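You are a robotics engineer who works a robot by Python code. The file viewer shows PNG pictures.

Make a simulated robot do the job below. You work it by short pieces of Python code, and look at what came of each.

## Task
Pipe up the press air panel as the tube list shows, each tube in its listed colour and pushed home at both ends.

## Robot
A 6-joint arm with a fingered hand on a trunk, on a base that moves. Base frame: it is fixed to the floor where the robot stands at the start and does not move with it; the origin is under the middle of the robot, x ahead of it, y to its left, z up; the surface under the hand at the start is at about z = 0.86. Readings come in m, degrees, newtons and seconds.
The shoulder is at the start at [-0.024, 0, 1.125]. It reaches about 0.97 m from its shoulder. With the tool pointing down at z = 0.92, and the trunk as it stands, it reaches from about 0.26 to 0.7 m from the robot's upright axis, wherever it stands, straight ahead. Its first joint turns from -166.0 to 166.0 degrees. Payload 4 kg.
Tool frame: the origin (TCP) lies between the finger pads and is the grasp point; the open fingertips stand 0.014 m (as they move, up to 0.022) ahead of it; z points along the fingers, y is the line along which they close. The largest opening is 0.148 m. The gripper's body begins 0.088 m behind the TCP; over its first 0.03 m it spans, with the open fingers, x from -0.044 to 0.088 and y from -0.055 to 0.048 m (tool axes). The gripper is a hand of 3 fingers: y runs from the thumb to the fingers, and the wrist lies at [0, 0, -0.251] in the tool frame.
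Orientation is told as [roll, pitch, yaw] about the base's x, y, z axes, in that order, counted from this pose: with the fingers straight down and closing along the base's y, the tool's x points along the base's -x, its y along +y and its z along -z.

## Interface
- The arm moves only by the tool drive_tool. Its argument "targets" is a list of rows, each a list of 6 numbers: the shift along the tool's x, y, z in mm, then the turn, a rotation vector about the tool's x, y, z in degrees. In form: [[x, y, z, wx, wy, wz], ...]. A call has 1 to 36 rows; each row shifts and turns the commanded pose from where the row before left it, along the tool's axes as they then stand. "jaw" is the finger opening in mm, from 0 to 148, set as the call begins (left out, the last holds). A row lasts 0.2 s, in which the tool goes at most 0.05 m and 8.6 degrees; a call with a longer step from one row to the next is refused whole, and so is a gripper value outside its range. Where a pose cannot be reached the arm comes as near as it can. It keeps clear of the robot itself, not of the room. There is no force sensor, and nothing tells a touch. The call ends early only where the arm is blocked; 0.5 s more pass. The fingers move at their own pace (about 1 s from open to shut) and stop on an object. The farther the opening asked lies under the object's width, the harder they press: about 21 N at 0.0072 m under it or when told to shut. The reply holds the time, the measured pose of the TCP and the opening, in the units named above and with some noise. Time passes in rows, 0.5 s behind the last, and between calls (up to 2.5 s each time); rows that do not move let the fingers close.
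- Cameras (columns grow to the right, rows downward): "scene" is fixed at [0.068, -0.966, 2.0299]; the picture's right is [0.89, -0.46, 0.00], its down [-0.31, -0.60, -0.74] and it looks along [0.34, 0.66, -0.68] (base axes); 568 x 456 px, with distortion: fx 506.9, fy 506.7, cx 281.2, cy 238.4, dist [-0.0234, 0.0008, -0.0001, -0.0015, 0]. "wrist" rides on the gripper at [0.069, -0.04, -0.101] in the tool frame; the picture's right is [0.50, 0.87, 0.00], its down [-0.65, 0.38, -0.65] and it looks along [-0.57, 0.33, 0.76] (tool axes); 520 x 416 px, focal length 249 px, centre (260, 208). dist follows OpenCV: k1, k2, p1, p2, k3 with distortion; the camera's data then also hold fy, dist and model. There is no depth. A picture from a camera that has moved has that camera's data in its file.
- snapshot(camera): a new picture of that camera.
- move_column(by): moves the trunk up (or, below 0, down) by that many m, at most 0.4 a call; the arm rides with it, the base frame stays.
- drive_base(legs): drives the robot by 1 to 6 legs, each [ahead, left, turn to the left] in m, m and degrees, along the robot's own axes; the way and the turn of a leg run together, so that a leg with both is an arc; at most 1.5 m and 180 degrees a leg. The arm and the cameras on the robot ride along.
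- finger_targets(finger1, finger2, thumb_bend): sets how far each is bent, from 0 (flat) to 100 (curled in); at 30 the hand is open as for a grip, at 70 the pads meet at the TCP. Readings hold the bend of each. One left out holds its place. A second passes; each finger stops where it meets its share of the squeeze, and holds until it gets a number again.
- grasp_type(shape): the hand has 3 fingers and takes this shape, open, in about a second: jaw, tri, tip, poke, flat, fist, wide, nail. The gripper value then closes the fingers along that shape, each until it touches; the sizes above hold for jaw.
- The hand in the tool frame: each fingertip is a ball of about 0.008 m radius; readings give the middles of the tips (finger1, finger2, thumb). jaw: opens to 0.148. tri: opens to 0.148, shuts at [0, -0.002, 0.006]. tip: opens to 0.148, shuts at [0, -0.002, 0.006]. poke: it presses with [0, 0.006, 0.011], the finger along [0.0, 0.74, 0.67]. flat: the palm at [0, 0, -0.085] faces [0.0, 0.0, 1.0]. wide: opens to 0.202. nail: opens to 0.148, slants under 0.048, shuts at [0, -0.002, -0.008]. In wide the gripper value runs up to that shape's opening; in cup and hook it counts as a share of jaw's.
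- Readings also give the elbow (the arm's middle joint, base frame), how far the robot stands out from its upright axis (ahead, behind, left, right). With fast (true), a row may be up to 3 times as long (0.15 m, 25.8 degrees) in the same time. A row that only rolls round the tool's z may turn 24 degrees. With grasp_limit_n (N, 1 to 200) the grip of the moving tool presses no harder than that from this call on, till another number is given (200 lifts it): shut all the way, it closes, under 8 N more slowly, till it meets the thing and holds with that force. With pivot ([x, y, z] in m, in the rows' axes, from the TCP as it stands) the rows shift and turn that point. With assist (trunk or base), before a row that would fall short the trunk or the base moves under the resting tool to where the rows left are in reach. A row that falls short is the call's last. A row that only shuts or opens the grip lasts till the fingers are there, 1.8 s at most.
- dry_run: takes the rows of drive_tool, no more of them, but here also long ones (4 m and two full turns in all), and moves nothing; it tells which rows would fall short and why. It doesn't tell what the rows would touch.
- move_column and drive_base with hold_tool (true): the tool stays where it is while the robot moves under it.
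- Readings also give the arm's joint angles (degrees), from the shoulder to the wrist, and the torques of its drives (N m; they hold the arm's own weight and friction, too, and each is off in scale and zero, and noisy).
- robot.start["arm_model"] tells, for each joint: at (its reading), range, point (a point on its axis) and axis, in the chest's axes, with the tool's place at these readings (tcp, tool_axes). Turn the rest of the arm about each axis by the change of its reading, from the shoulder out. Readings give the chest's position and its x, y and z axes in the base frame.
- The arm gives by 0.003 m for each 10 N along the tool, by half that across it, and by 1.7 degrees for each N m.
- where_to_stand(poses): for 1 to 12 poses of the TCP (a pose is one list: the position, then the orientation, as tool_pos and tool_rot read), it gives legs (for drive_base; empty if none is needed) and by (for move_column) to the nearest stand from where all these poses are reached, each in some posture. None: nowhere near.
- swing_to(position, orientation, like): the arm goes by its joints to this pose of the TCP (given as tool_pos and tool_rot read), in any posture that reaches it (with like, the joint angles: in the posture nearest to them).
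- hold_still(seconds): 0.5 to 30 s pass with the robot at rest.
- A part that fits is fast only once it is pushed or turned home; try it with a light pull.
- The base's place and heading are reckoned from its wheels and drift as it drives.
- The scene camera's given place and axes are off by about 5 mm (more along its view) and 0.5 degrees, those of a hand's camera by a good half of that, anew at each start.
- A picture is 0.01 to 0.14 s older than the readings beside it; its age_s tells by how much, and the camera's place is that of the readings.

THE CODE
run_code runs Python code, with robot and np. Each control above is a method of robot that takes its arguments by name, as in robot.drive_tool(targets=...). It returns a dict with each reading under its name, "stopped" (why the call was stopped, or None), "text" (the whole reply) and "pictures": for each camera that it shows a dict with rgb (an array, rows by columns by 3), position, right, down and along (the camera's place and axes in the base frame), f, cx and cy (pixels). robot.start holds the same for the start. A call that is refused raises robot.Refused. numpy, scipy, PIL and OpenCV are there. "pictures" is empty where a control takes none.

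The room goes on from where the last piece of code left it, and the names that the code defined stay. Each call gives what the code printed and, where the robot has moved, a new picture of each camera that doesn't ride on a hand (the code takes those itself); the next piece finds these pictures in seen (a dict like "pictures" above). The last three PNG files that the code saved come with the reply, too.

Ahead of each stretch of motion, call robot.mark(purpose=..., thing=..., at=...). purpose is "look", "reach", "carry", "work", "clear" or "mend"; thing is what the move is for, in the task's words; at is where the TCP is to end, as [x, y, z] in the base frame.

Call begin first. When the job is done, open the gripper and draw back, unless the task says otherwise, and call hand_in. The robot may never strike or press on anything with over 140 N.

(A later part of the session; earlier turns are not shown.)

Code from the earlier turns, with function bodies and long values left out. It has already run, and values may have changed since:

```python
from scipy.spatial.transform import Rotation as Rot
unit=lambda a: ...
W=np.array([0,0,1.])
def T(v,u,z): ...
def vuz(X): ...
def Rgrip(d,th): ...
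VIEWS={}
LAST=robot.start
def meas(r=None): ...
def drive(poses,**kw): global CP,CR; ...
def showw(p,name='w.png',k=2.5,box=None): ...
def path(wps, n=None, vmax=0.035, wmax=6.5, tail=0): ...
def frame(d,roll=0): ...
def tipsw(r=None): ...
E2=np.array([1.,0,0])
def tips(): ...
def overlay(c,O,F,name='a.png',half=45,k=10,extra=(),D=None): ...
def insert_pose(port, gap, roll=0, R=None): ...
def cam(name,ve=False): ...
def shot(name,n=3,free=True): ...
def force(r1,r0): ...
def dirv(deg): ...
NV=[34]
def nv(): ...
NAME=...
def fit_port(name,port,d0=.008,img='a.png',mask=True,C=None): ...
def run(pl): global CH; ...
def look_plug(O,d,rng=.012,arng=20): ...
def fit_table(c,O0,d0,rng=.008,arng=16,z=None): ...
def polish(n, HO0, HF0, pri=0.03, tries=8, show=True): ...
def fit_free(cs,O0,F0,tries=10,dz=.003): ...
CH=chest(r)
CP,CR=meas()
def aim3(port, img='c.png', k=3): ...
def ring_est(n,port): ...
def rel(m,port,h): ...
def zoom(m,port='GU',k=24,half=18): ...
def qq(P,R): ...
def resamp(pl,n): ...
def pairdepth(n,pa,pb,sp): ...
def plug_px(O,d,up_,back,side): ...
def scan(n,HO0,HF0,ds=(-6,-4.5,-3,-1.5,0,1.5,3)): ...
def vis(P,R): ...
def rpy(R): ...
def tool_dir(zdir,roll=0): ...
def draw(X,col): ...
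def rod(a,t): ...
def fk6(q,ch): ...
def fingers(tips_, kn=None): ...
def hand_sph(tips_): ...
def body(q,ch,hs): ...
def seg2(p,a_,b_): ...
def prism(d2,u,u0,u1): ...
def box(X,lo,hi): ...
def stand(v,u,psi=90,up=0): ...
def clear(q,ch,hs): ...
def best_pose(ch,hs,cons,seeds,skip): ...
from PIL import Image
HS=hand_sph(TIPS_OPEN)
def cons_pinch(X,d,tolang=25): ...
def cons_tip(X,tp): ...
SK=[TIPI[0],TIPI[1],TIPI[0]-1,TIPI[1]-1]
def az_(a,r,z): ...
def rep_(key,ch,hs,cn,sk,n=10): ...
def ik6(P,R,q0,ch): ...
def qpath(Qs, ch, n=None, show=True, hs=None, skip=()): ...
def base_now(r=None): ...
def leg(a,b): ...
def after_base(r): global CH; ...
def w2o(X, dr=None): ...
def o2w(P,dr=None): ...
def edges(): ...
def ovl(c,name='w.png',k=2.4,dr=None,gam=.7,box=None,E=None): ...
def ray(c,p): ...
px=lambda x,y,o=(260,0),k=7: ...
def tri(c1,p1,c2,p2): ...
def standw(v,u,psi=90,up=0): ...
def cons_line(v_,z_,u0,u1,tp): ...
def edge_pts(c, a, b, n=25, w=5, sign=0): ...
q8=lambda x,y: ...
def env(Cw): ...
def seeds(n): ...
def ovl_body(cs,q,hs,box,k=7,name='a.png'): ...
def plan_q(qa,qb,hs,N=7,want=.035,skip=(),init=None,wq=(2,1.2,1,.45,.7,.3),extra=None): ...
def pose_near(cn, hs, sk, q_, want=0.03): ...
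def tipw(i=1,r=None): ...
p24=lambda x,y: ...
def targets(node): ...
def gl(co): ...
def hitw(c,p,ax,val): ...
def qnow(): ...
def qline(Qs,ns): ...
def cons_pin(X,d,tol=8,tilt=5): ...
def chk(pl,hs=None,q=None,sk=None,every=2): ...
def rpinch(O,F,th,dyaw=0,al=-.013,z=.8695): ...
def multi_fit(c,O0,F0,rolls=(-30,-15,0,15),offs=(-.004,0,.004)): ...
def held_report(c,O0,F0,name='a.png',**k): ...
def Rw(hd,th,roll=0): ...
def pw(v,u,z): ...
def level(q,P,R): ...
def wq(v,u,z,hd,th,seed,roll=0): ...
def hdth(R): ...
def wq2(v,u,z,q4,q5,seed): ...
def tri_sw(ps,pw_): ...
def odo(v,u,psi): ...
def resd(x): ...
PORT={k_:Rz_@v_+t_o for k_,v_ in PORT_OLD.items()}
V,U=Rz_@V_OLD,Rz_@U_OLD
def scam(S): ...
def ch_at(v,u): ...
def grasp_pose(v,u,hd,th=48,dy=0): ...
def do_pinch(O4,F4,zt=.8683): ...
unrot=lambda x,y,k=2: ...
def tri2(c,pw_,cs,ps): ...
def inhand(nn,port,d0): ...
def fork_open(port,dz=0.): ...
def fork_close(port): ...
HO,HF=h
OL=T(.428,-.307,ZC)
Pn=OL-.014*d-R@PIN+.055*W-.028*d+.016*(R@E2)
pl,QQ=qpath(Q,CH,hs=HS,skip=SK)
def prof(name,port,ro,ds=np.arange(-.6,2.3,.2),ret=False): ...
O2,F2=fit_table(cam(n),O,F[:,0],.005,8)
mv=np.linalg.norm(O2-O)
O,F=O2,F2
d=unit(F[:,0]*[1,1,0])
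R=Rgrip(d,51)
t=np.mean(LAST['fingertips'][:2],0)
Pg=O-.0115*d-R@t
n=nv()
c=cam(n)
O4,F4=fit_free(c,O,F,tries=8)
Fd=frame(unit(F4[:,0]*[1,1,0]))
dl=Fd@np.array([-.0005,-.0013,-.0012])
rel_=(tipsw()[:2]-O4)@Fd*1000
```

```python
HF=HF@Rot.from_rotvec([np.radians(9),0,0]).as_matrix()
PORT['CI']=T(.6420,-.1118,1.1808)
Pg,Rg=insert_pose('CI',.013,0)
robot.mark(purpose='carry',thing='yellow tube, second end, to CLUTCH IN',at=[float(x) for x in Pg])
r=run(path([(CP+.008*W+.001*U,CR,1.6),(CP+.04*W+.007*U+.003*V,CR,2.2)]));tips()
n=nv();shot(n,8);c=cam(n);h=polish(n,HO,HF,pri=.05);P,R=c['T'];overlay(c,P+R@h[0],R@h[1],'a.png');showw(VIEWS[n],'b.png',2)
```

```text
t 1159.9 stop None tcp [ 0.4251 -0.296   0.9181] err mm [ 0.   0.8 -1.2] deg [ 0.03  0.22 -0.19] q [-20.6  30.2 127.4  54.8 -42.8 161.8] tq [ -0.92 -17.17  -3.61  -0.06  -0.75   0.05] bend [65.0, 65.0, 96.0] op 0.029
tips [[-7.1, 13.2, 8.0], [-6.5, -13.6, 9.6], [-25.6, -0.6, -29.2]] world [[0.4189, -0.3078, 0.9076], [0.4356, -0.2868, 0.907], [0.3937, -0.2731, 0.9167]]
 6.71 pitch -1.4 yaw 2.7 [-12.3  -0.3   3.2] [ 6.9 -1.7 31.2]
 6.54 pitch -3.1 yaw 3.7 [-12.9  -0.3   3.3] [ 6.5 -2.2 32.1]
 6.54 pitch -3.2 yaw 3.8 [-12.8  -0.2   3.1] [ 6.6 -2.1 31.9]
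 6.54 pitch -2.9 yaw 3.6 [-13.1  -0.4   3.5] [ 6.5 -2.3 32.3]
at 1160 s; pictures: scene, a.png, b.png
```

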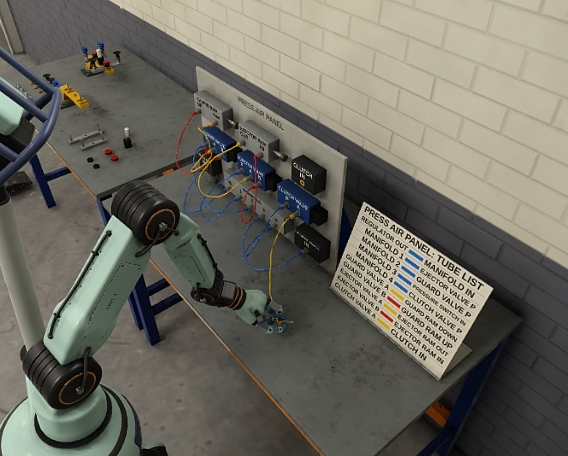

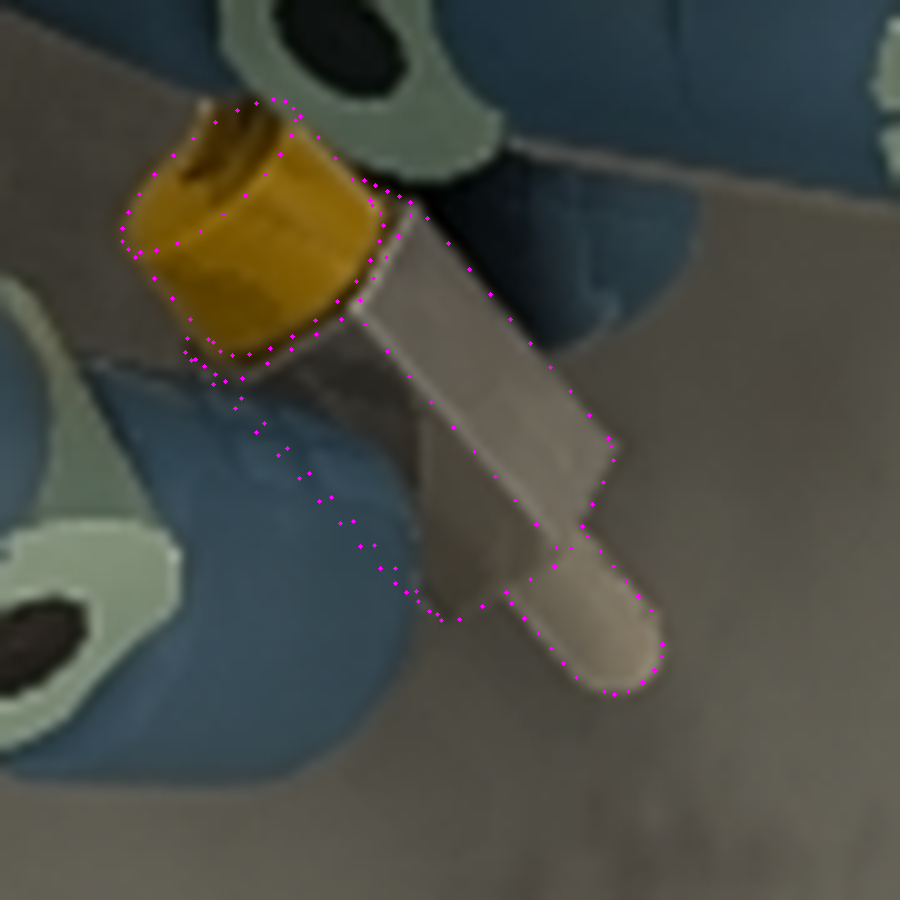

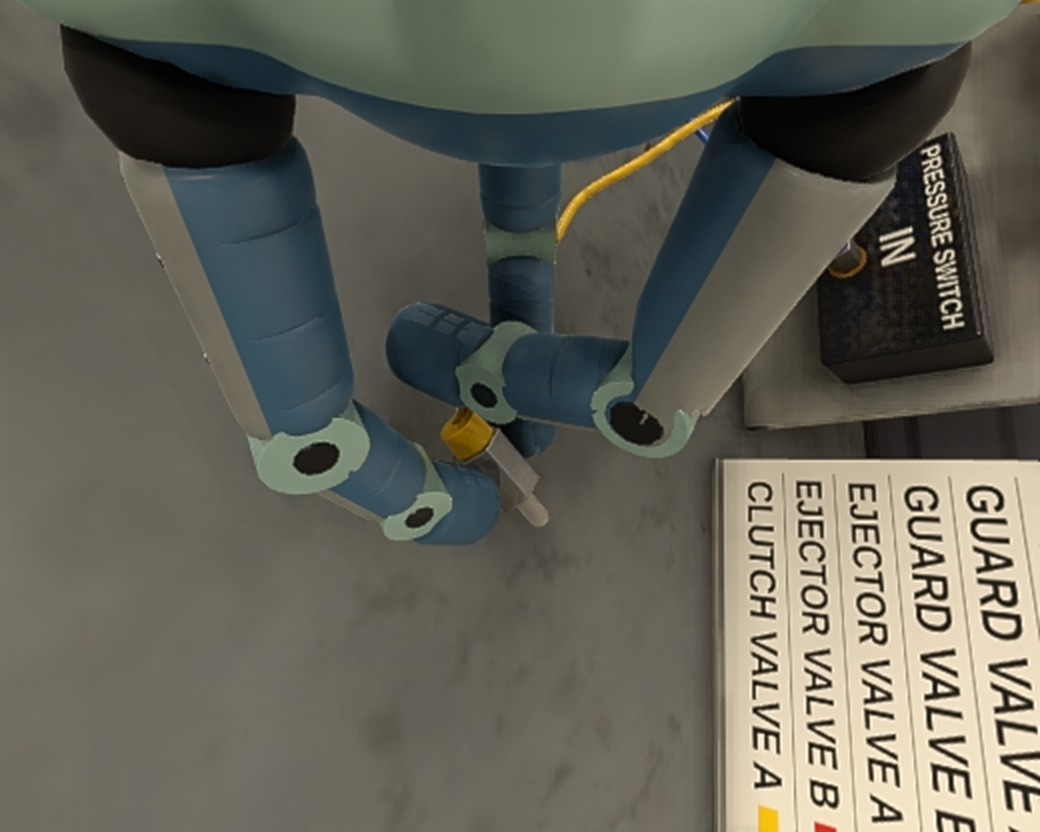

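```python
HO,HF=h;REF=n
Pg,Rg=insert_pose('CI',.014,-2);print(qq(Pg,Rg),hdth(Rg))
Q=[qnow()]
for w in [(.428,-.235,1.05,-25,51),(.455,-.155,1.17,-12,51)]: Q.append(wq(*w,Q[-1]))
Q.append(ik6(Pg-.07*V+.010*W-.004*U,Rg,Q[-1],CH)[0]);Q.append(ik6(Pg-.015*V+.001*W,Rg,Q[-1],CH)[0]);Q.append(ik6(Pg,Rg,Q[-1],CH)[0])
pl,QQ=qpath(Q,CH,n=21,hs=HS,skip=SK);pl[-1]=(Pg,Rg)
r=run(pl)
n=nv();shot(n,8,free=False);c=cam(n);tips()
C1,C0=ring_est(n,'CI')
sh=np.mean(LAST['fingertips'][:2],0)-np.mean(VIEWS[REF]['r']['fingertips'][:2],0)
h=polish(n,HO+sh,HF,pri=.05);P,R=c['T'];overlay(c,P+R@h[0],R@h[1],'a.png',extra=[C1])
showw(VIEWS[n],'b.png',2)
```

```text
[[-30, 20, 86, -50, 25, -125], [-30, 20, 86, 130, -25, 55]] (-3, 52, 2)
(0.428, -0.235, 1.05, -25, 51) [-27  11 128  73 -33 134]  [181 572 246 263 243]
(0.455, -0.155, 1.17, -12, 51) [-33   2 115 106 -28  90]  [301 549 223 236 281]
[-21  28 128  56 -42 159] [ 0.427 -0.291  0.934] clear {'table': 64, 'wall': 572, 'panel': 252, 'gusset': 276, 'list': 199}
[-23  22 128  62 -39 151] [ 0.431 -0.275  0.972] clear {'table': 102, 'wall': 569, 'panel': 246, 'gusset': 269, 'list': 209}
[-25  15 128  69 -35 140] [ 0.432 -0.251  1.02 ] clear {'table': 151, 'wall': 569, 'panel': 244, 'gusset': 264, 'list': 228}
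[-28  10 126  77 -32 128] [ 0.435 -0.227  1.064] clear {'table': 195, 'wall': 567, 'panel': 241, 'gusset': 257, 'list': 245}
[-29   7 122  87 -31 115] [ 0.445 -0.205  1.098] clear {'table': 229, 'wall': 559, 'panel': 233, 'gusset': 245, 'list': 253}
[-31   4 119  97 -29 101] [ 0.453 -0.179  1.136] clear {'table': 267, 'wall': 552, 'panel': 226, 'gusset': 238, 'list': 269}
[-33   3 114 107 -28  88] [ 0.466 -0.152  1.171] clear {'table': 302, 'wall': 541, 'panel': 215, 'gusset': 228, 'list': 274}
[-33   7 106 115 -26  75] [ 0.501 -0.131  1.19 ] clear {'table': 320, 'wall': 507, 'panel': 181, 'gusset': 198, 'list': 255}
[-32  11  98 122 -25  65] [ 0.539 -0.116  1.202] clear {'table': 331, 'wall': 470, 'panel': 144, 'gusset': 159, 'list': 232}
[-31  17  90 127 -25  58] [ 0.58  -0.112  1.197] clear {'table': 327, 'wall': 429, 'panel': 103, 'gusset': 120, 'list': 201}
[-30  20  86 130 -25  55] [ 0.599 -0.112  1.195] clear {'table': 324, 'wall': 410, 'panel': 84, 'gusset': 101, 'list': 186}
[-30  20  86 130 -25  55] [ 0.599 -0.112  1.195] clear {'table': 324, 'wall': 410, 'panel': 84, 'gusset': 101, 'list': 186}
rows 21 max step 28.2 2.5
t 1164.8 stop None tcp [ 0.5967 -0.1101  1.1957] err mm [-2.2  1.5  0.9] deg [ 0.24 -0.02 -0.01] q [-30.1  19.6  86.  129.5 -24.9  55.9] tq [ -1.69 -18.97  -8.07  -0.26   0.64   0.06] bend [65.0, 65.0, 96.0] op 0.029
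tips [[-7.1, 13.2, 8.0], [-6.5, -13.6, 9.6], [-25.6, -0.6, -29.2]] world [[0.5979, -0.1237, 1.1856], [0.601, -0.0971, 1.1843], [0.558, -0.1075, 1.1934]]
los [ 0.65  0.36 -0.67] plane [-0.   1.2 -0.6] size [-0.7  0.8  0.2] free blur 0.39 [ 1.7  2.2 -2.4] 120
 6.80 pitch -0.3 yaw 2.5 [-12.4  -0.1   3.2] [ 7.4 -1.4 31. ]
 6.79 pitch -0.4 yaw 2.6 [-12.3   0.1   3.1] [ 7.5 -1.3 30.8]
 6.75 pitch -0.4 yaw 1.9 [-12.3  -0.2   3.1] [ 7.5 -1.3 30.8]
 6.62 pitch -1.8 yaw 2.6 [-12.8  -0.2   3.1] [ 7.2 -1.7 31.6]
at 1165 s; pictures: scene, a.png, b.png
```

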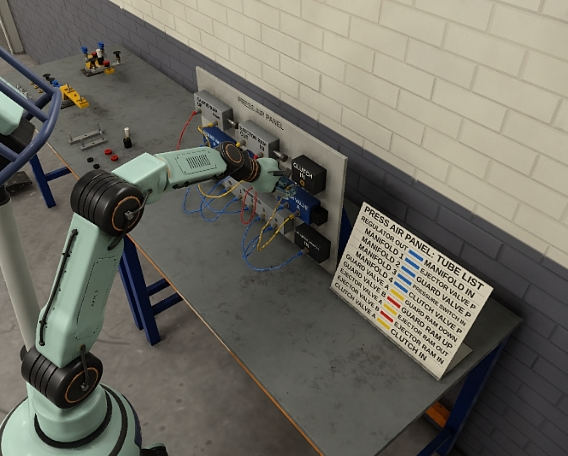

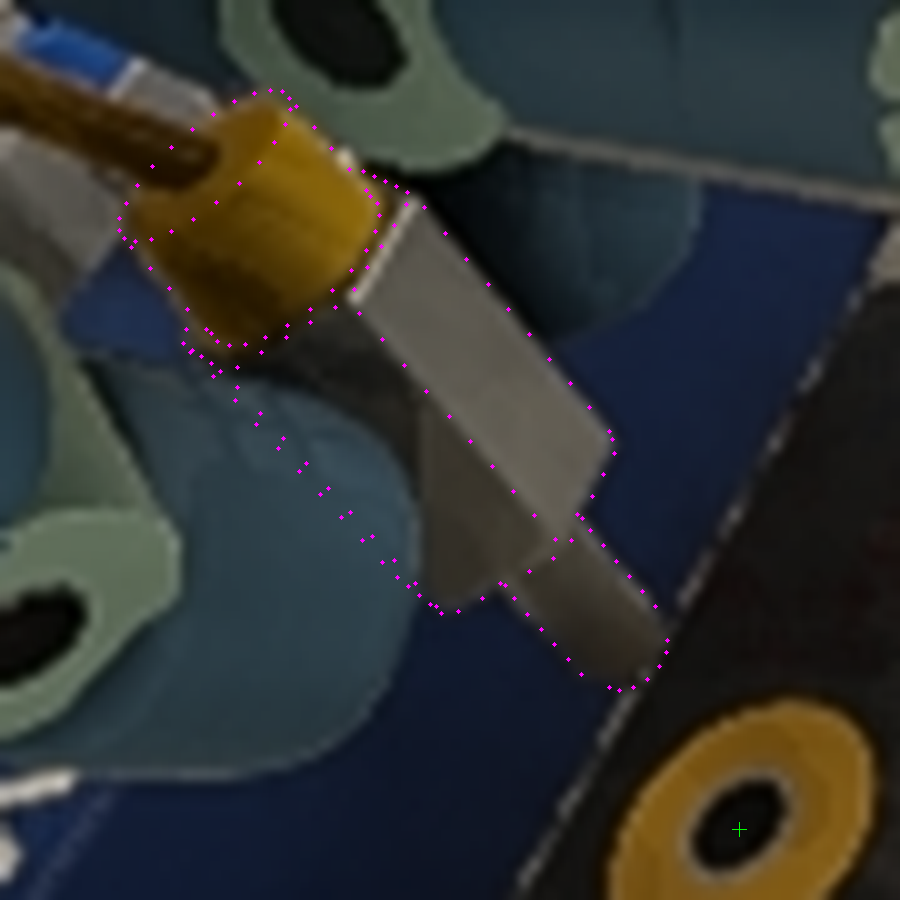

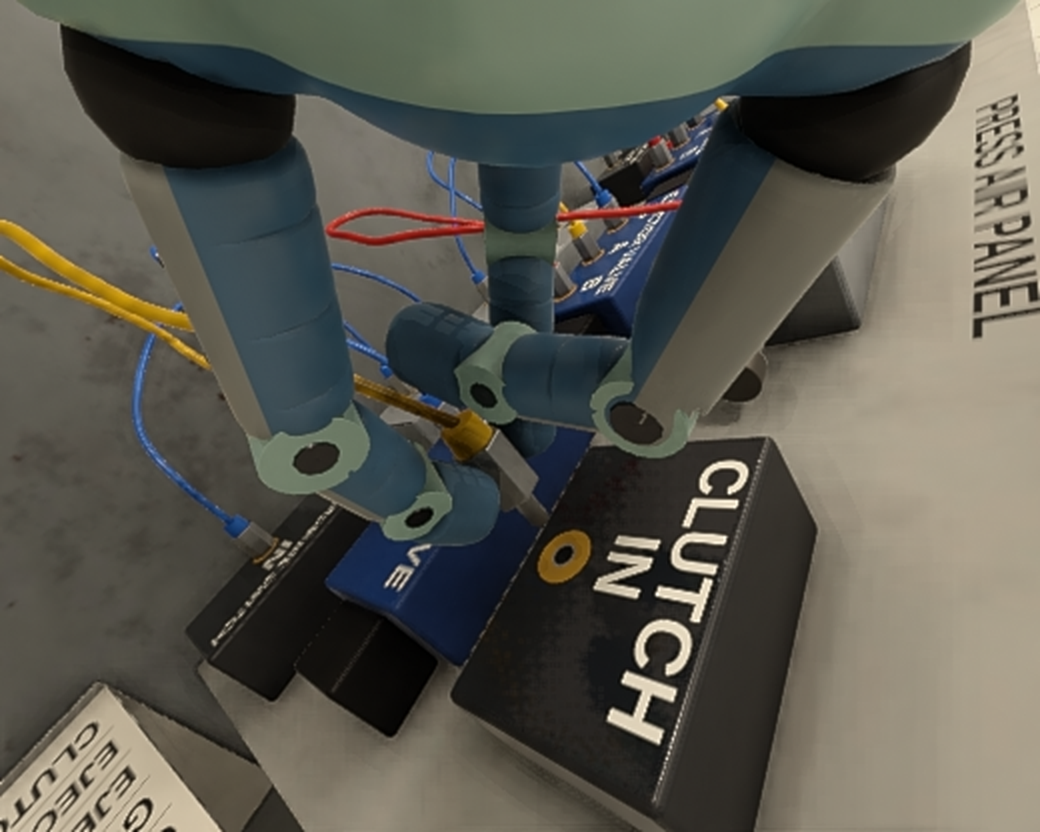

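```python
HO,HF=h;REF=n;r_=unit(C1-c['position']);CW=C1-r_*(.0011/(r_@V));PORT['CI']=CW.copy()
robot.mark(purpose='work',thing='push the tube home in '+NAME['CI'],at=[float(x) for x in CP+.025*V])
e=aim3('CI','c.png');err=meas()[0]-CP;e2=e+.5*err;lat=e2-(e2@V)*V;g=e2@V-.003
RFREE=drive([(CP+lat*min(1,k*2)+k*g*V,CR) for k in(.3,.6,.85,1)]);tips()
n=nv();shot(n,8,free=False);h=polish(n,HO,HF,pri=.08);HO,HF=h
ring_est(n,'CI')
e=aim3('CI','a.png');Image.fromarray(zoom(n,'CI',16)).save('b.png')
```

```text
W476 ring moved [-0.  0. -0.] port - tip mm [14.99 -1.7  -1.11] axis left -0.7 up 1.6
t 1166.0 stop None tcp [ 0.6096 -0.1123  1.1947] err mm [-0.2  0.3  0.6] deg [ 0.33 -0.23 -0.  ] q [-29.5  21.3  83.3 131.8 -25.1  53.2] tq [ -0.93 -18.98  -8.16  -0.3    0.68   0.13] bend [65.0, 65.0, 97.0] op 0.0291
tips [[-7.1, 13.2, 8.0], [-6.5, -13.6, 9.6], [-25.6, -0.6, -29.2]] world [[0.6109, -0.1258, 1.1846], [0.614, -0.0992, 1.1833], [0.5709, -0.1096, 1.1922]]
 6.96 pitch -2.5 yaw 2.3 [-12.9  -0.6   3.4] [ 6.7 -1.8 32. ]
 6.92 pitch -2.1 yaw 2.0 [-13.3  -1.    4.1] [ 6.6 -2.2 32.7]
 6.91 pitch -2.7 yaw 2.4 [-12.6  -0.4   3. ] [ 6.8 -1.6 31.6]
 6.86 pitch -1.4 yaw 2.1 [-12.1  -0.2   2.9] [ 7.1 -1.3 30.9]
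los [ 0.6   0.39 -0.7 ] plane [-0.  -1.7  0.4] size [ 0.9 -1.1 -0.7] free blur 0.68 [ 5.2  1.7 -5.7] 113
W478 ring moved [ 0.6 -1.3 -0.2] port - tip mm [ 2.42 -0.14 -0.01] axis left -1.0 up 0.3
at 1166 s; pictures: scene, c.png, a.png, b.png
```

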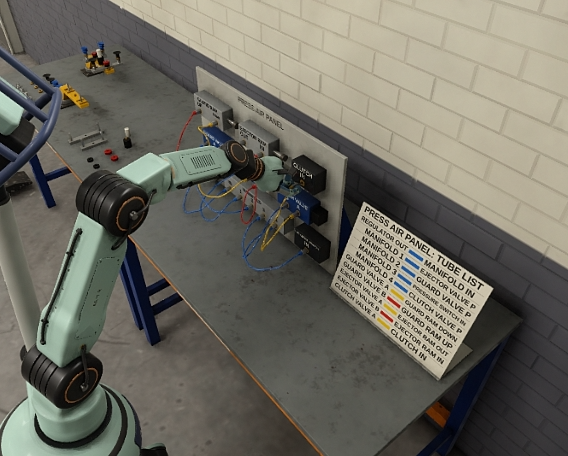

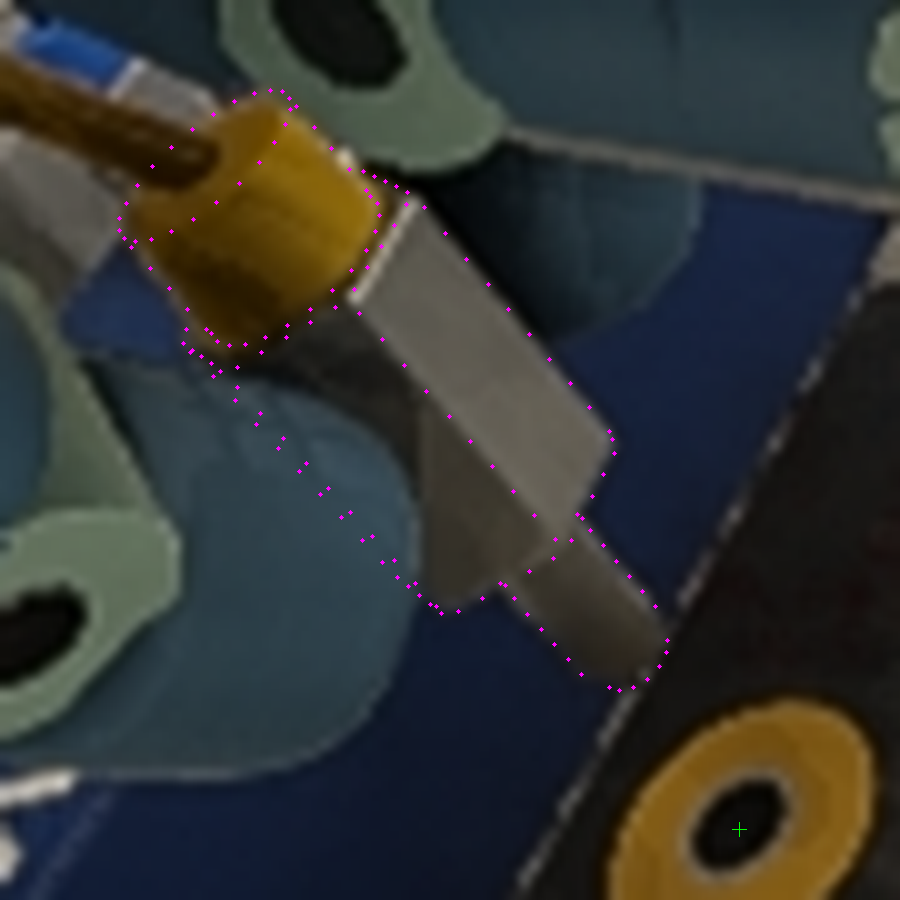

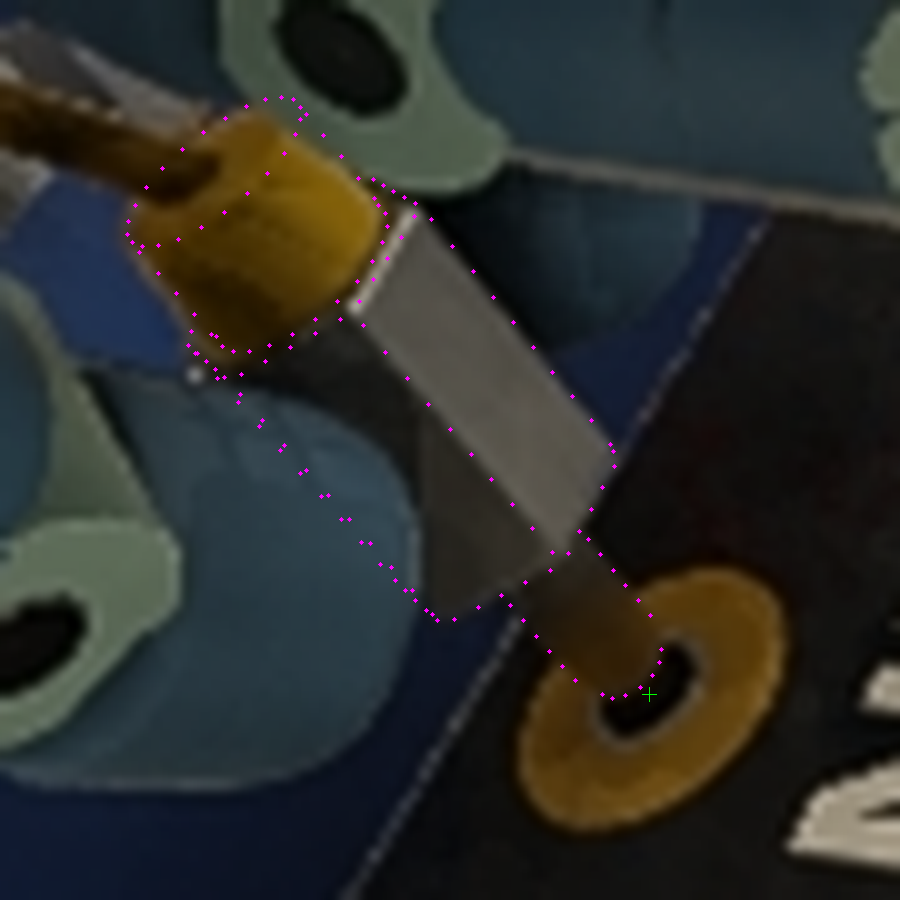

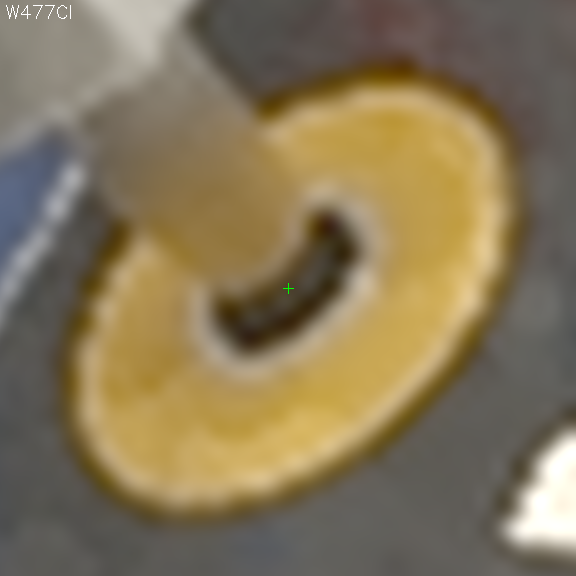

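```python
r=drive([(CP+k*(.0055*V),CR) for k in(.25,.52,.8,1)]);f=force(r,RFREE);print('force',np.round(f,1));tips()
n=nv();shot(n,5,free=False);dd=fit_port(n,'CI',img='b.png')[0];Image.fromarray(zoom(n,'CI',16)).save('c.png')
```

```text
t 1167.1 stop None tcp [ 0.6157 -0.1116  1.1957] err mm [0.5 0.9 1.6] deg [ 0.33 -0.23 -0.  ] q [-29.4  22.2  81.8 132.8 -25.5  52. ] tq [ -1.07 -19.93  -7.89  -0.29   0.86   0.13] bend [65.0, 65.0, 95.0] op 0.0291
force [-0.   0.4  0.5]
tips [[-8.3, 12.5, 8.8], [-6.5, -13.6, 9.6], [-25.6, -0.6, -29.2]] world [[0.6169, -0.1246, 1.1841], [0.6201, -0.0986, 1.1843], [0.5771, -0.109, 1.1932]]
W479 shoulder off face 11.5 mm roll,pitch,yaw [22.4  2.2 -0.6] score 7.04 pinch in plug [-10.8   1.6   0.6] ring-map [-0.  -1.3  1.6]
at 1167 s; pictures: scene, b.png, c.png
```

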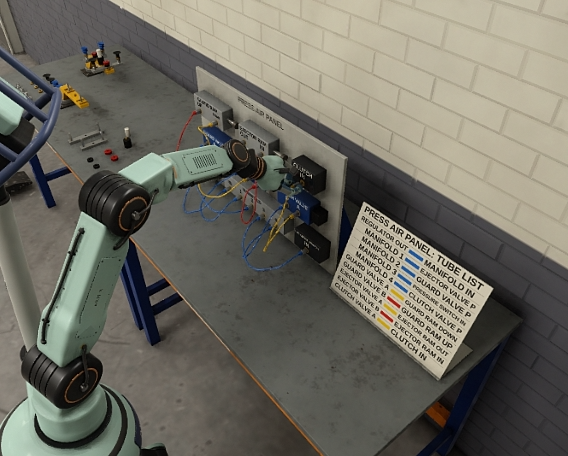

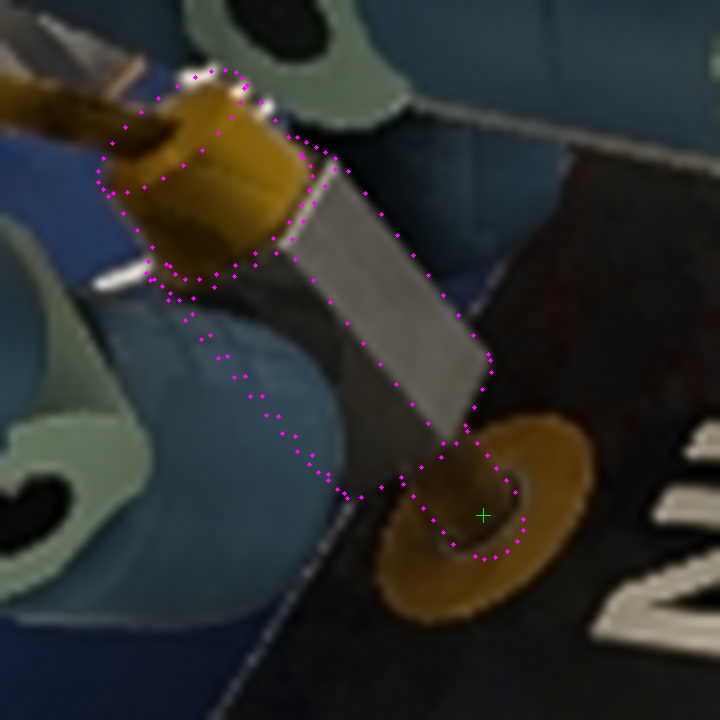

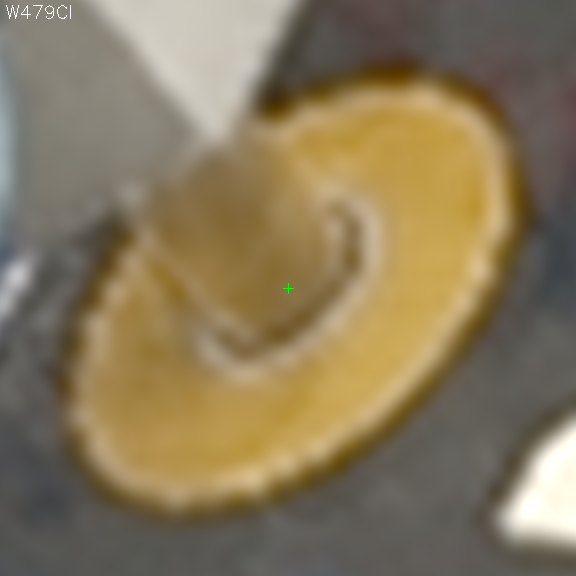

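```python
for nn in('W477',n): inhand(nn,'CI',.008)
```

```text
W477 7.03 pinch point moved [-0.   0.1  0. ] tip moved [-0.   0.3 -0.4] up -1.2 left 0.1
W477 7.03 pinch point moved [0. 0. 0.] tip moved [ 0.   0.2 -0.4] up -1.1 left 0.1
W479 7.10 pinch point moved [-0.4 -0.2 -0.4] tip moved [-0.4 -0.1 -1.1] up -1.7 left -0.3
W479 7.10 pinch point moved [-0.4 -0.2 -0.4] tip moved [-0.5 -0.1 -1.1] up -1.7 left -0.5
at 1167 s; pictures: none, as the robot has not moved
```

```python
PORT['CI']=PORT['CI']+.001*V-.0006*U
r=drive([(CP+k*.0058*V+(-.0008*W-.0003*U)*min(1,2.5*k),CR) for k in(.25,.55,.82,1)]);print('force',np.round(force(r,RFREE),1));tips()
n=nv();shot(n,5,free=False);dd=fit_port(n,'CI')[0];inhand(n,'CI',.002)
```

```text
t 1168.1 stop None tcp [ 0.6196 -0.1128  1.1946] err mm [-1.5  0.1  1.3] deg [ 0.34 -0.03 -0.01] q [-29.2  22.9  80.6 133.8 -25.7  50.9] tq [ -0.79 -19.36  -8.65  -0.44   0.98   0.11] bend [65.0, 65.0, 97.0] op 0.0286
force [2.  0.1 0.5]
tips [[-8.3, 12.5, 8.8], [-7.2, -13.7, 8.9], [-25.6, -0.6, -29.2]] world [[0.6207, -0.1257, 1.183], [0.6229, -0.0996, 1.1831], [0.5809, -0.1101, 1.1923]]
W480 shoulder off face 8.6 mm roll,pitch,yaw [24.  -2.8  0.2] score 7.11 pinch in plug [-11.7  -0.1   4.1] ring-map [-0.   0.2 -1.1]
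W480 7.23 pinch point moved [-1.4 -0.1 -1. ] tip moved [-1.5  0.2  0.5] up 3.0 left 2.1
W480 5.67 pinch point moved [ 0.3 -0.6 -0.1] tip moved [ 0.3  0.7 -0.5] up -2.1 left 2.5
at 1168 s; pictures: scene, a.png
```

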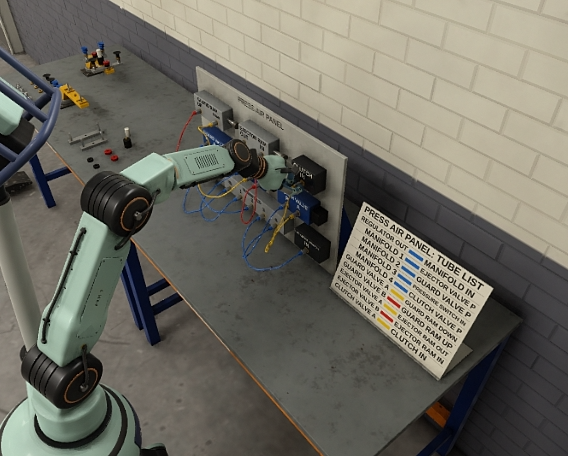

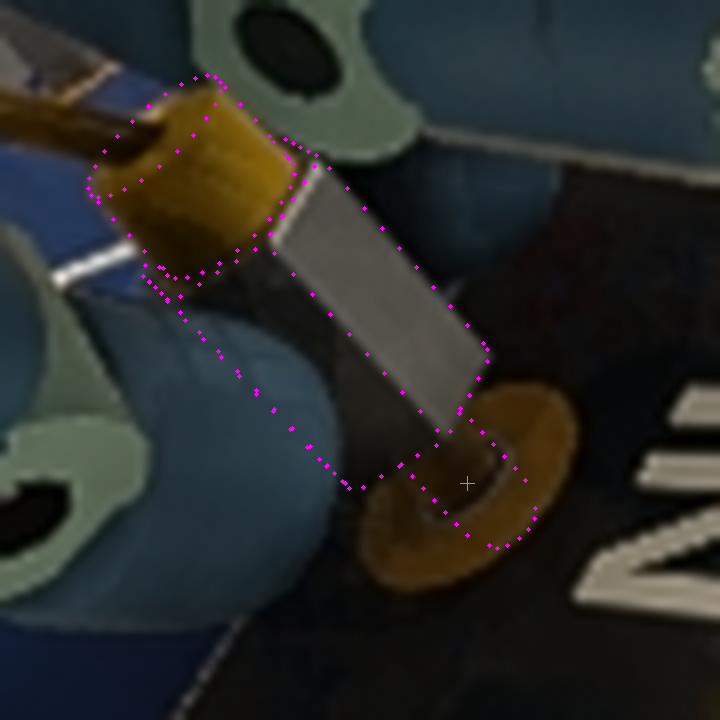

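```python
r=drive([(CP+k*(.0009*W+.0003*U+.0027*V),CR) for k in(.5,1)]);print('force',np.round(force(r,RFREE),1));tips()
n=nv();shot(n,5,free=False);dd=fit_port(n,'CI')[0];assert dd<.0086
r0=fork_open('CI',-.0003)
```

```text
t 1168.7 stop None tcp [ 0.6219 -0.1122  1.1964] err mm [-1.8  0.3  2.2] deg [ 0.34 -0.03 -0.01] q [-29.1  23.2  80.1 134.4 -25.8  50.3] tq [ -0.2  -18.8   -8.91  -0.38   1.05   0.03] bend [65.0, 65.0, 97.0] op 0.0282
force [ 3.7 -0.1 -0.3]
tips [[-9.9, 12.9, 8.6], [-7.2, -13.7, 8.9], [-25.6, -0.6, -29.2]] world [[0.6219, -0.1255, 1.1837], [0.6253, -0.099, 1.1849], [0.5833, -0.1096, 1.1941]]
W481 shoulder off face 6.4 mm roll,pitch,yaw [22.3 -2.5 -1.1] score 7.44 pinch in plug [-11.9   0.3   2.9] ring-map [-0.  -0.3  0.6]
t 1169.9 stop None tcp [ 0.6247 -0.113   1.1963] err mm [ 1.  -0.4  2.1] deg [ 0.33 -0.23 -0.1 ] q [-29.1  23.4  79.9 134.3 -25.8  50.3] tq [ -1.08 -20.22  -8.15  -0.28   0.63   0.06] bend [62.0, 62.0, 95.0] op 0.0279
tips [[-10.8, 19.8, 7.3], [-12.1, -19.1, 6.0], [-25.6, -0.6, -29.2]] world [[0.6228, -0.1331, 1.1838], [0.6232, -0.0942, 1.1825], [0.5861, -0.1103, 1.1938]]
W482 shoulder off face 6.7 mm roll,pitch,yaw [-35.4  -2.   -0.1] score 6.74 pinch in plug [-13.1  -0.3   1.2] ring-map [-0.  -1.3  0.3]
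to fork [-29.    0.   -6.9]
t 1170.8 stop None tcp [ 0.5949 -0.1123  1.1893] err mm [0.1 0.2 2. ] deg [-0.07 -0.11 -0.11] q [-29.9  19.7  87.1 127.5 -24.3  57.7] tq [ -1.1  -18.75  -8.26  -0.19   0.42   0.06] bend [62.0, 62.0, 97.0] op 0.028
W483 shoulder off face 7.4 mm roll,pitch,yaw [20.7  0.4  0.3] score 7.17 pinch in plug [-41.6  -0.7  -5.3] ring-map [-0.  -0.1 -1.3]
fork - collar rear [-8.9 -0.5  0.5] fork - ring [-44.3  -0.6   0.8]
at 1171 s; pictures: scene, b.png, c.png, a.png
```

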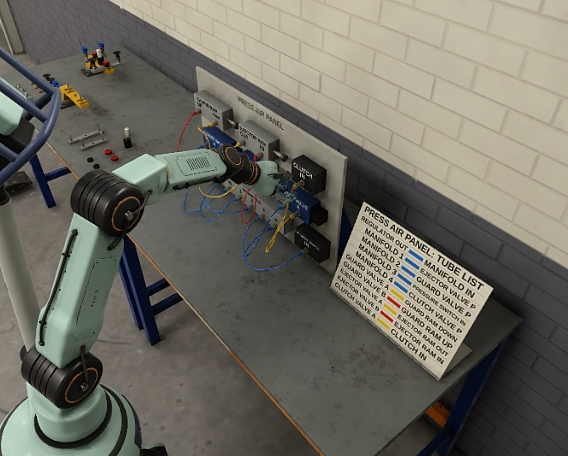

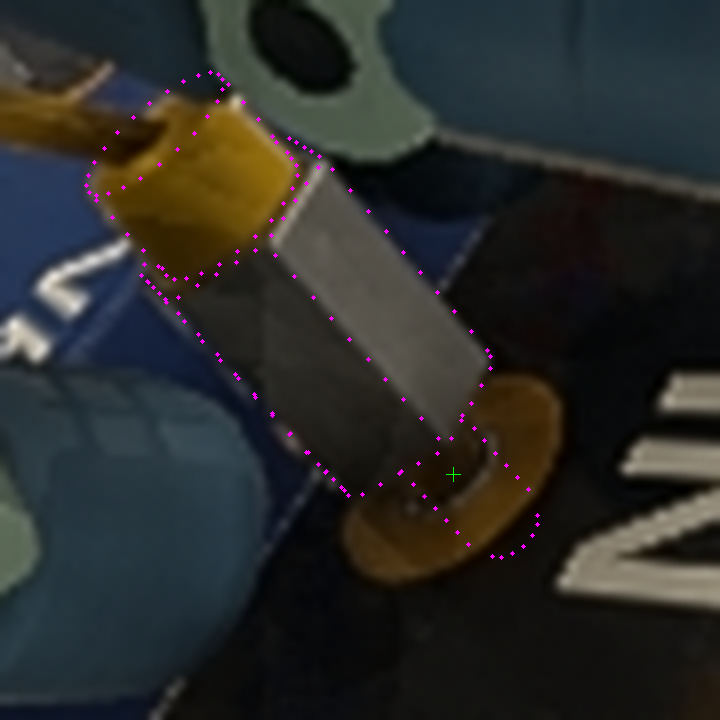

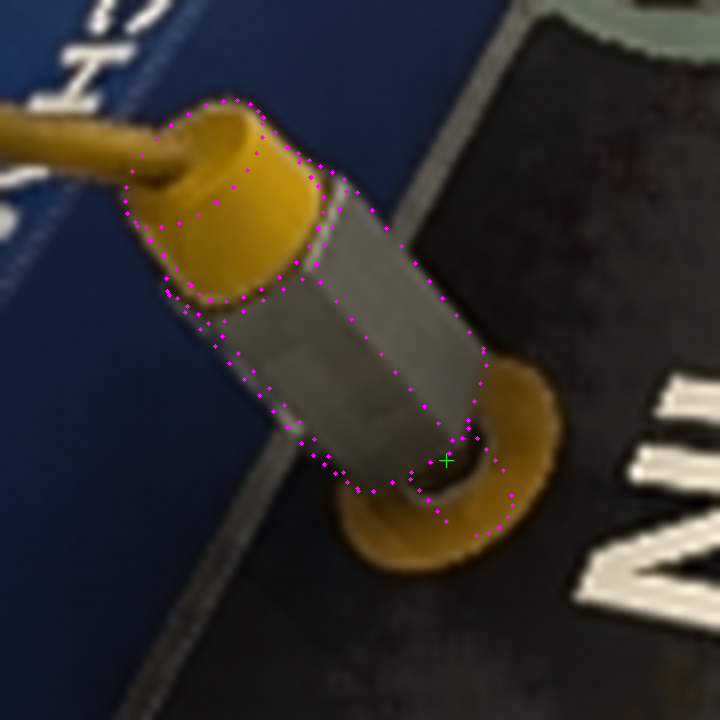

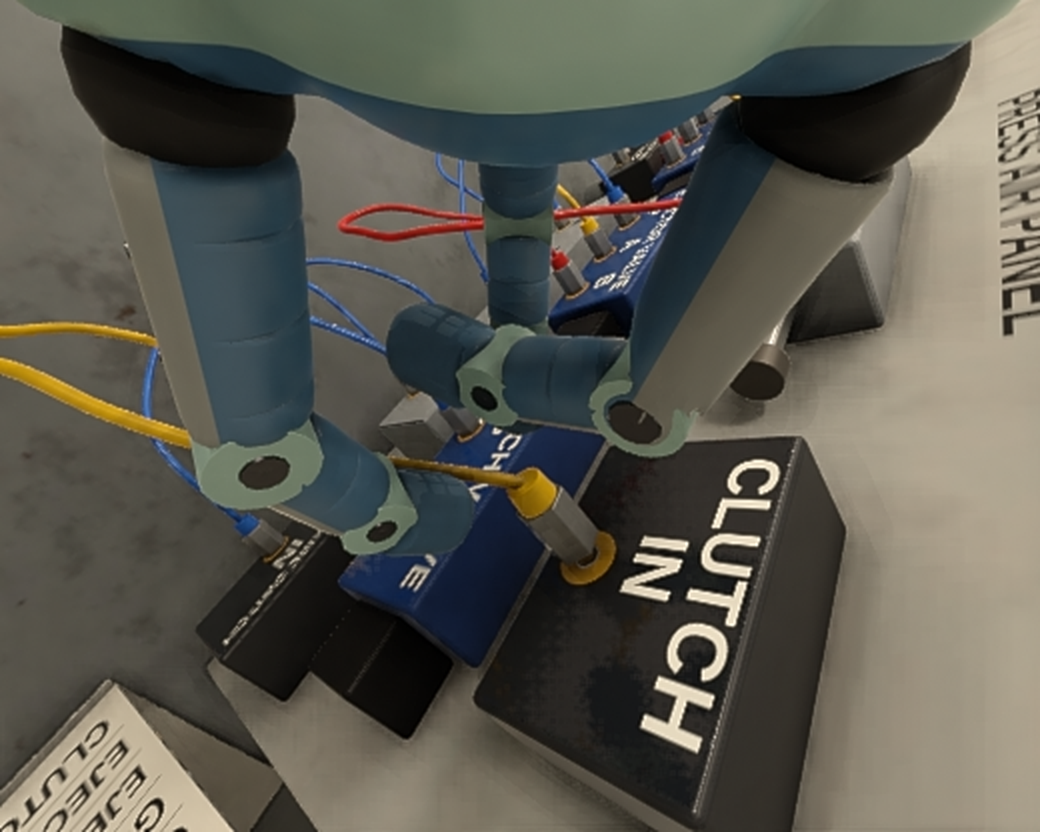

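```python
dd,Opl,Fpl,mid=fork_close('CI')
```

```text
t 1172.0 stop None tcp [ 0.5947 -0.112   1.1891] err mm [-0.1  0.6  1.8] deg [-0.06 -0.01 -0.01] q [-30.   19.6  87.1 127.7 -24.4  57.6] tq [ -0.84 -18.77  -8.05  -0.26   0.62   0.04] bend [69.0, 69.0, 100.0] op 0.0273
tips [[-4.2, 8.5, 7.1], [-4.2, -8.3, 7.4], [-25.6, -0.6, -29.2]] world [[0.5972, -0.1209, 1.1817], [0.5984, -0.1041, 1.181], [0.556, -0.1093, 1.1867]]
W484 shoulder off face 5.9 mm roll,pitch,yaw [17.9 -3.1  0. ] score 6.97 pinch in plug [-38.3  -0.6   2.3] ring-map [-0.  -0.3 -1. ]
fork - collar rear [-10.4  -0.6   1.8] fork - ring [-44.3  -0.6  -0.1]
at 1172 s; pictures: scene, c.png, a.png
```

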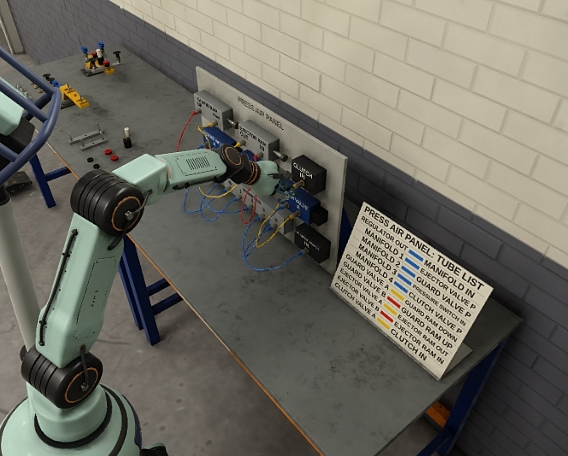

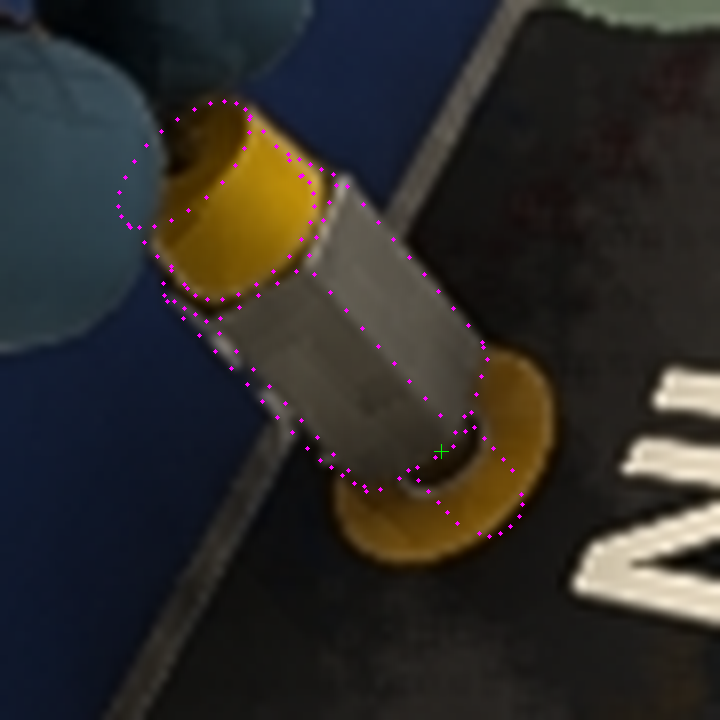

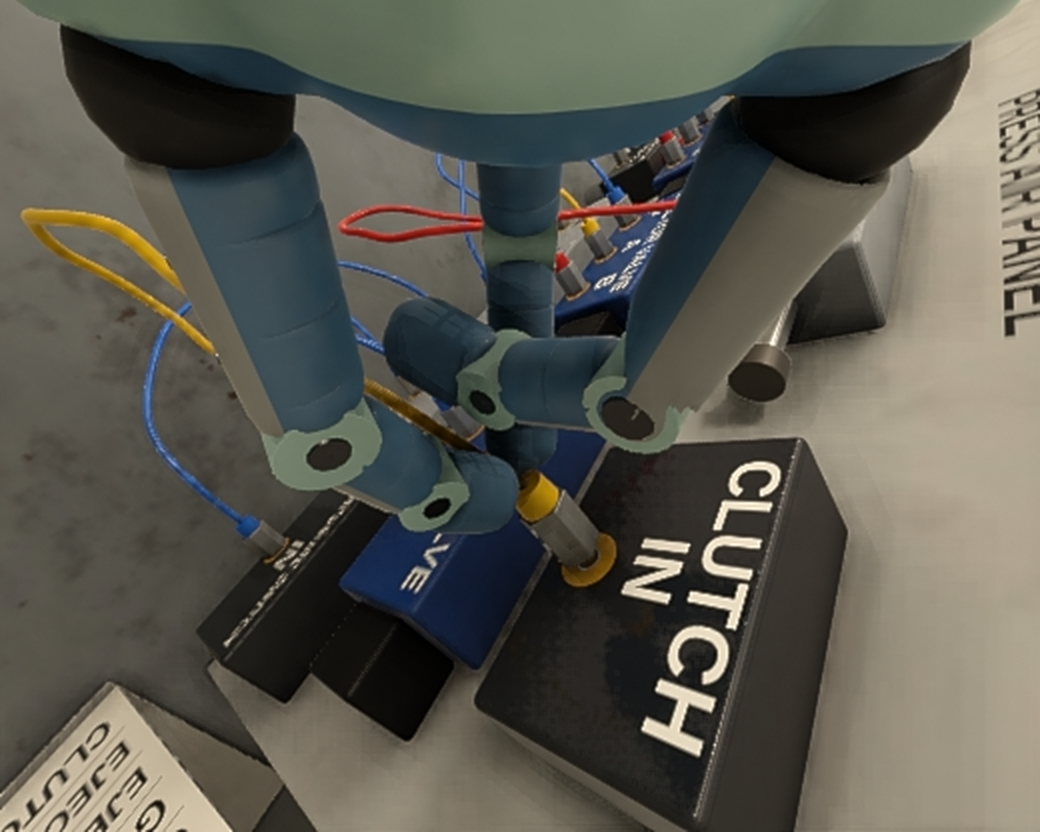

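```python
robot.mark(purpose='work',thing='push the tube home in '+NAME['CI'],at=[float(x) for x in CP+.015*V])
D=.0443-.035+.0062
r=drive([(CP+k*D*V+(-.0009*W+.0005*U)*min(1,4*k),CR) for k in(.15,.36,.58,.78,.92,1)]);print('push %.1f mm, force'%(D*1000),np.round(force(r,r0),1));tips()
n=nv();shot(n,5,free=False);dd=fit_port(n,'CI',img='b.png')[0];prof(n,'CI',20)
```

```text
t 1173.6 stop None tcp [ 0.6055 -0.1113  1.1867] err mm [-4.8  0.8  0.3] deg [-0.04  0.29 -0.22] q [-29.8  21.5  84.2 130.1 -25.2  54.9] tq [ -0.04 -19.78 -12.34  -1.05   2.2    0.11] bend [70.0, 70.0, 96.0] op 0.0306
push 15.5 mm, force [13.8  0.8  2.1]
tips [[-2.1, 8.1, 6.1], [-3.2, -8.0, 4.5], [-24.2, 0.1, -34.7]] world [[0.6085, -0.1197, 1.1816], [0.6075, -0.1036, 1.1811], [0.5633, -0.1088, 1.1891]]
W485 shoulder off face -1.5 mm roll,pitch,yaw [20.7 -2.3 -3. ] score 6.99 pinch in plug [-35.5  -0.3   0.8] ring-map [-0.  -0.5  0.3]
W485 CI best 0.2 [6.66 6.71 6.82 6.83 6.86 6.8  6.73 6.64 6.51 6.29 6.23 6.16 6.08 5.95 5.7 ]
at 1174 s; pictures: scene, b.png
```

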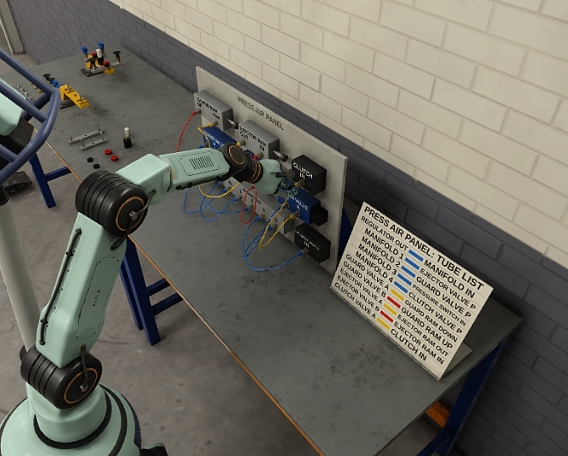

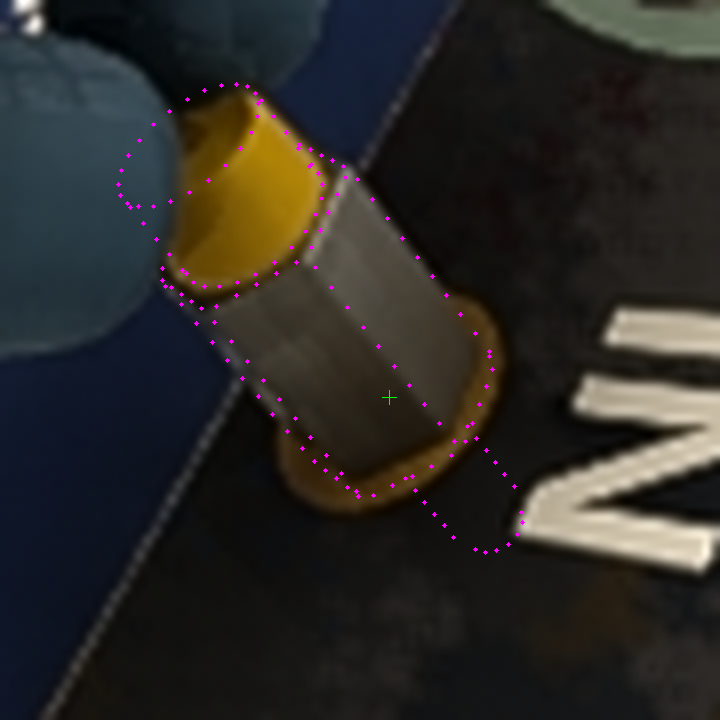

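```python
robot.mark(purpose='work',thing='light pull on the tube at '+NAME['CI'],at=[float(x) for x in CP-.013*V])
r=drive([(CP-k*V,CR) for k in(.0065,.013)]);f=force(r,r0);print('pull',np.round(f,1));tips()
n=nv();shot(n,6);fit_port(n,'CI',mask=False);prof(n,'CI',20);showw(VIEWS[n],'b.png',2)
```

```text
t 1174.5 stop None tcp [ 0.5974 -0.1118  1.1882] err mm [0.1 0.2 1.8] deg [ 0.04 -0.01 -0.01] q [-30.   19.9  86.8 127.7 -24.4  57.6] tq [ -1.02 -19.08  -7.54  -0.17   0.48   0.05] bend [69.0, 70.0, 97.0] op 0.0307
pull [ 0.1  0.2 -0.4]
tips [[-4.3, 7.7, 7.1], [-5.3, -8.4, 6.0], [-24.2, 0.1, -34.7]] world [[0.5999, -0.1199, 1.1807], [0.5993, -0.1037, 1.1801], [0.5552, -0.1095, 1.1903]]
W486 shoulder off face 0.2 mm roll,pitch,yaw [21.7 -1.3 -0.7] score 7.37 pinch in plug [-42.4   0.9  -0.8] ring-map [-0.  -1.  -0.4]
W486 CI best 0.4 [6.57 6.64 6.9  6.94 7.14 7.18 7.15 7.09 7.04 6.99 6.91 6.84 6.78 6.71 6.61]
at 1175 s; pictures: scene, a.png, b.png
```

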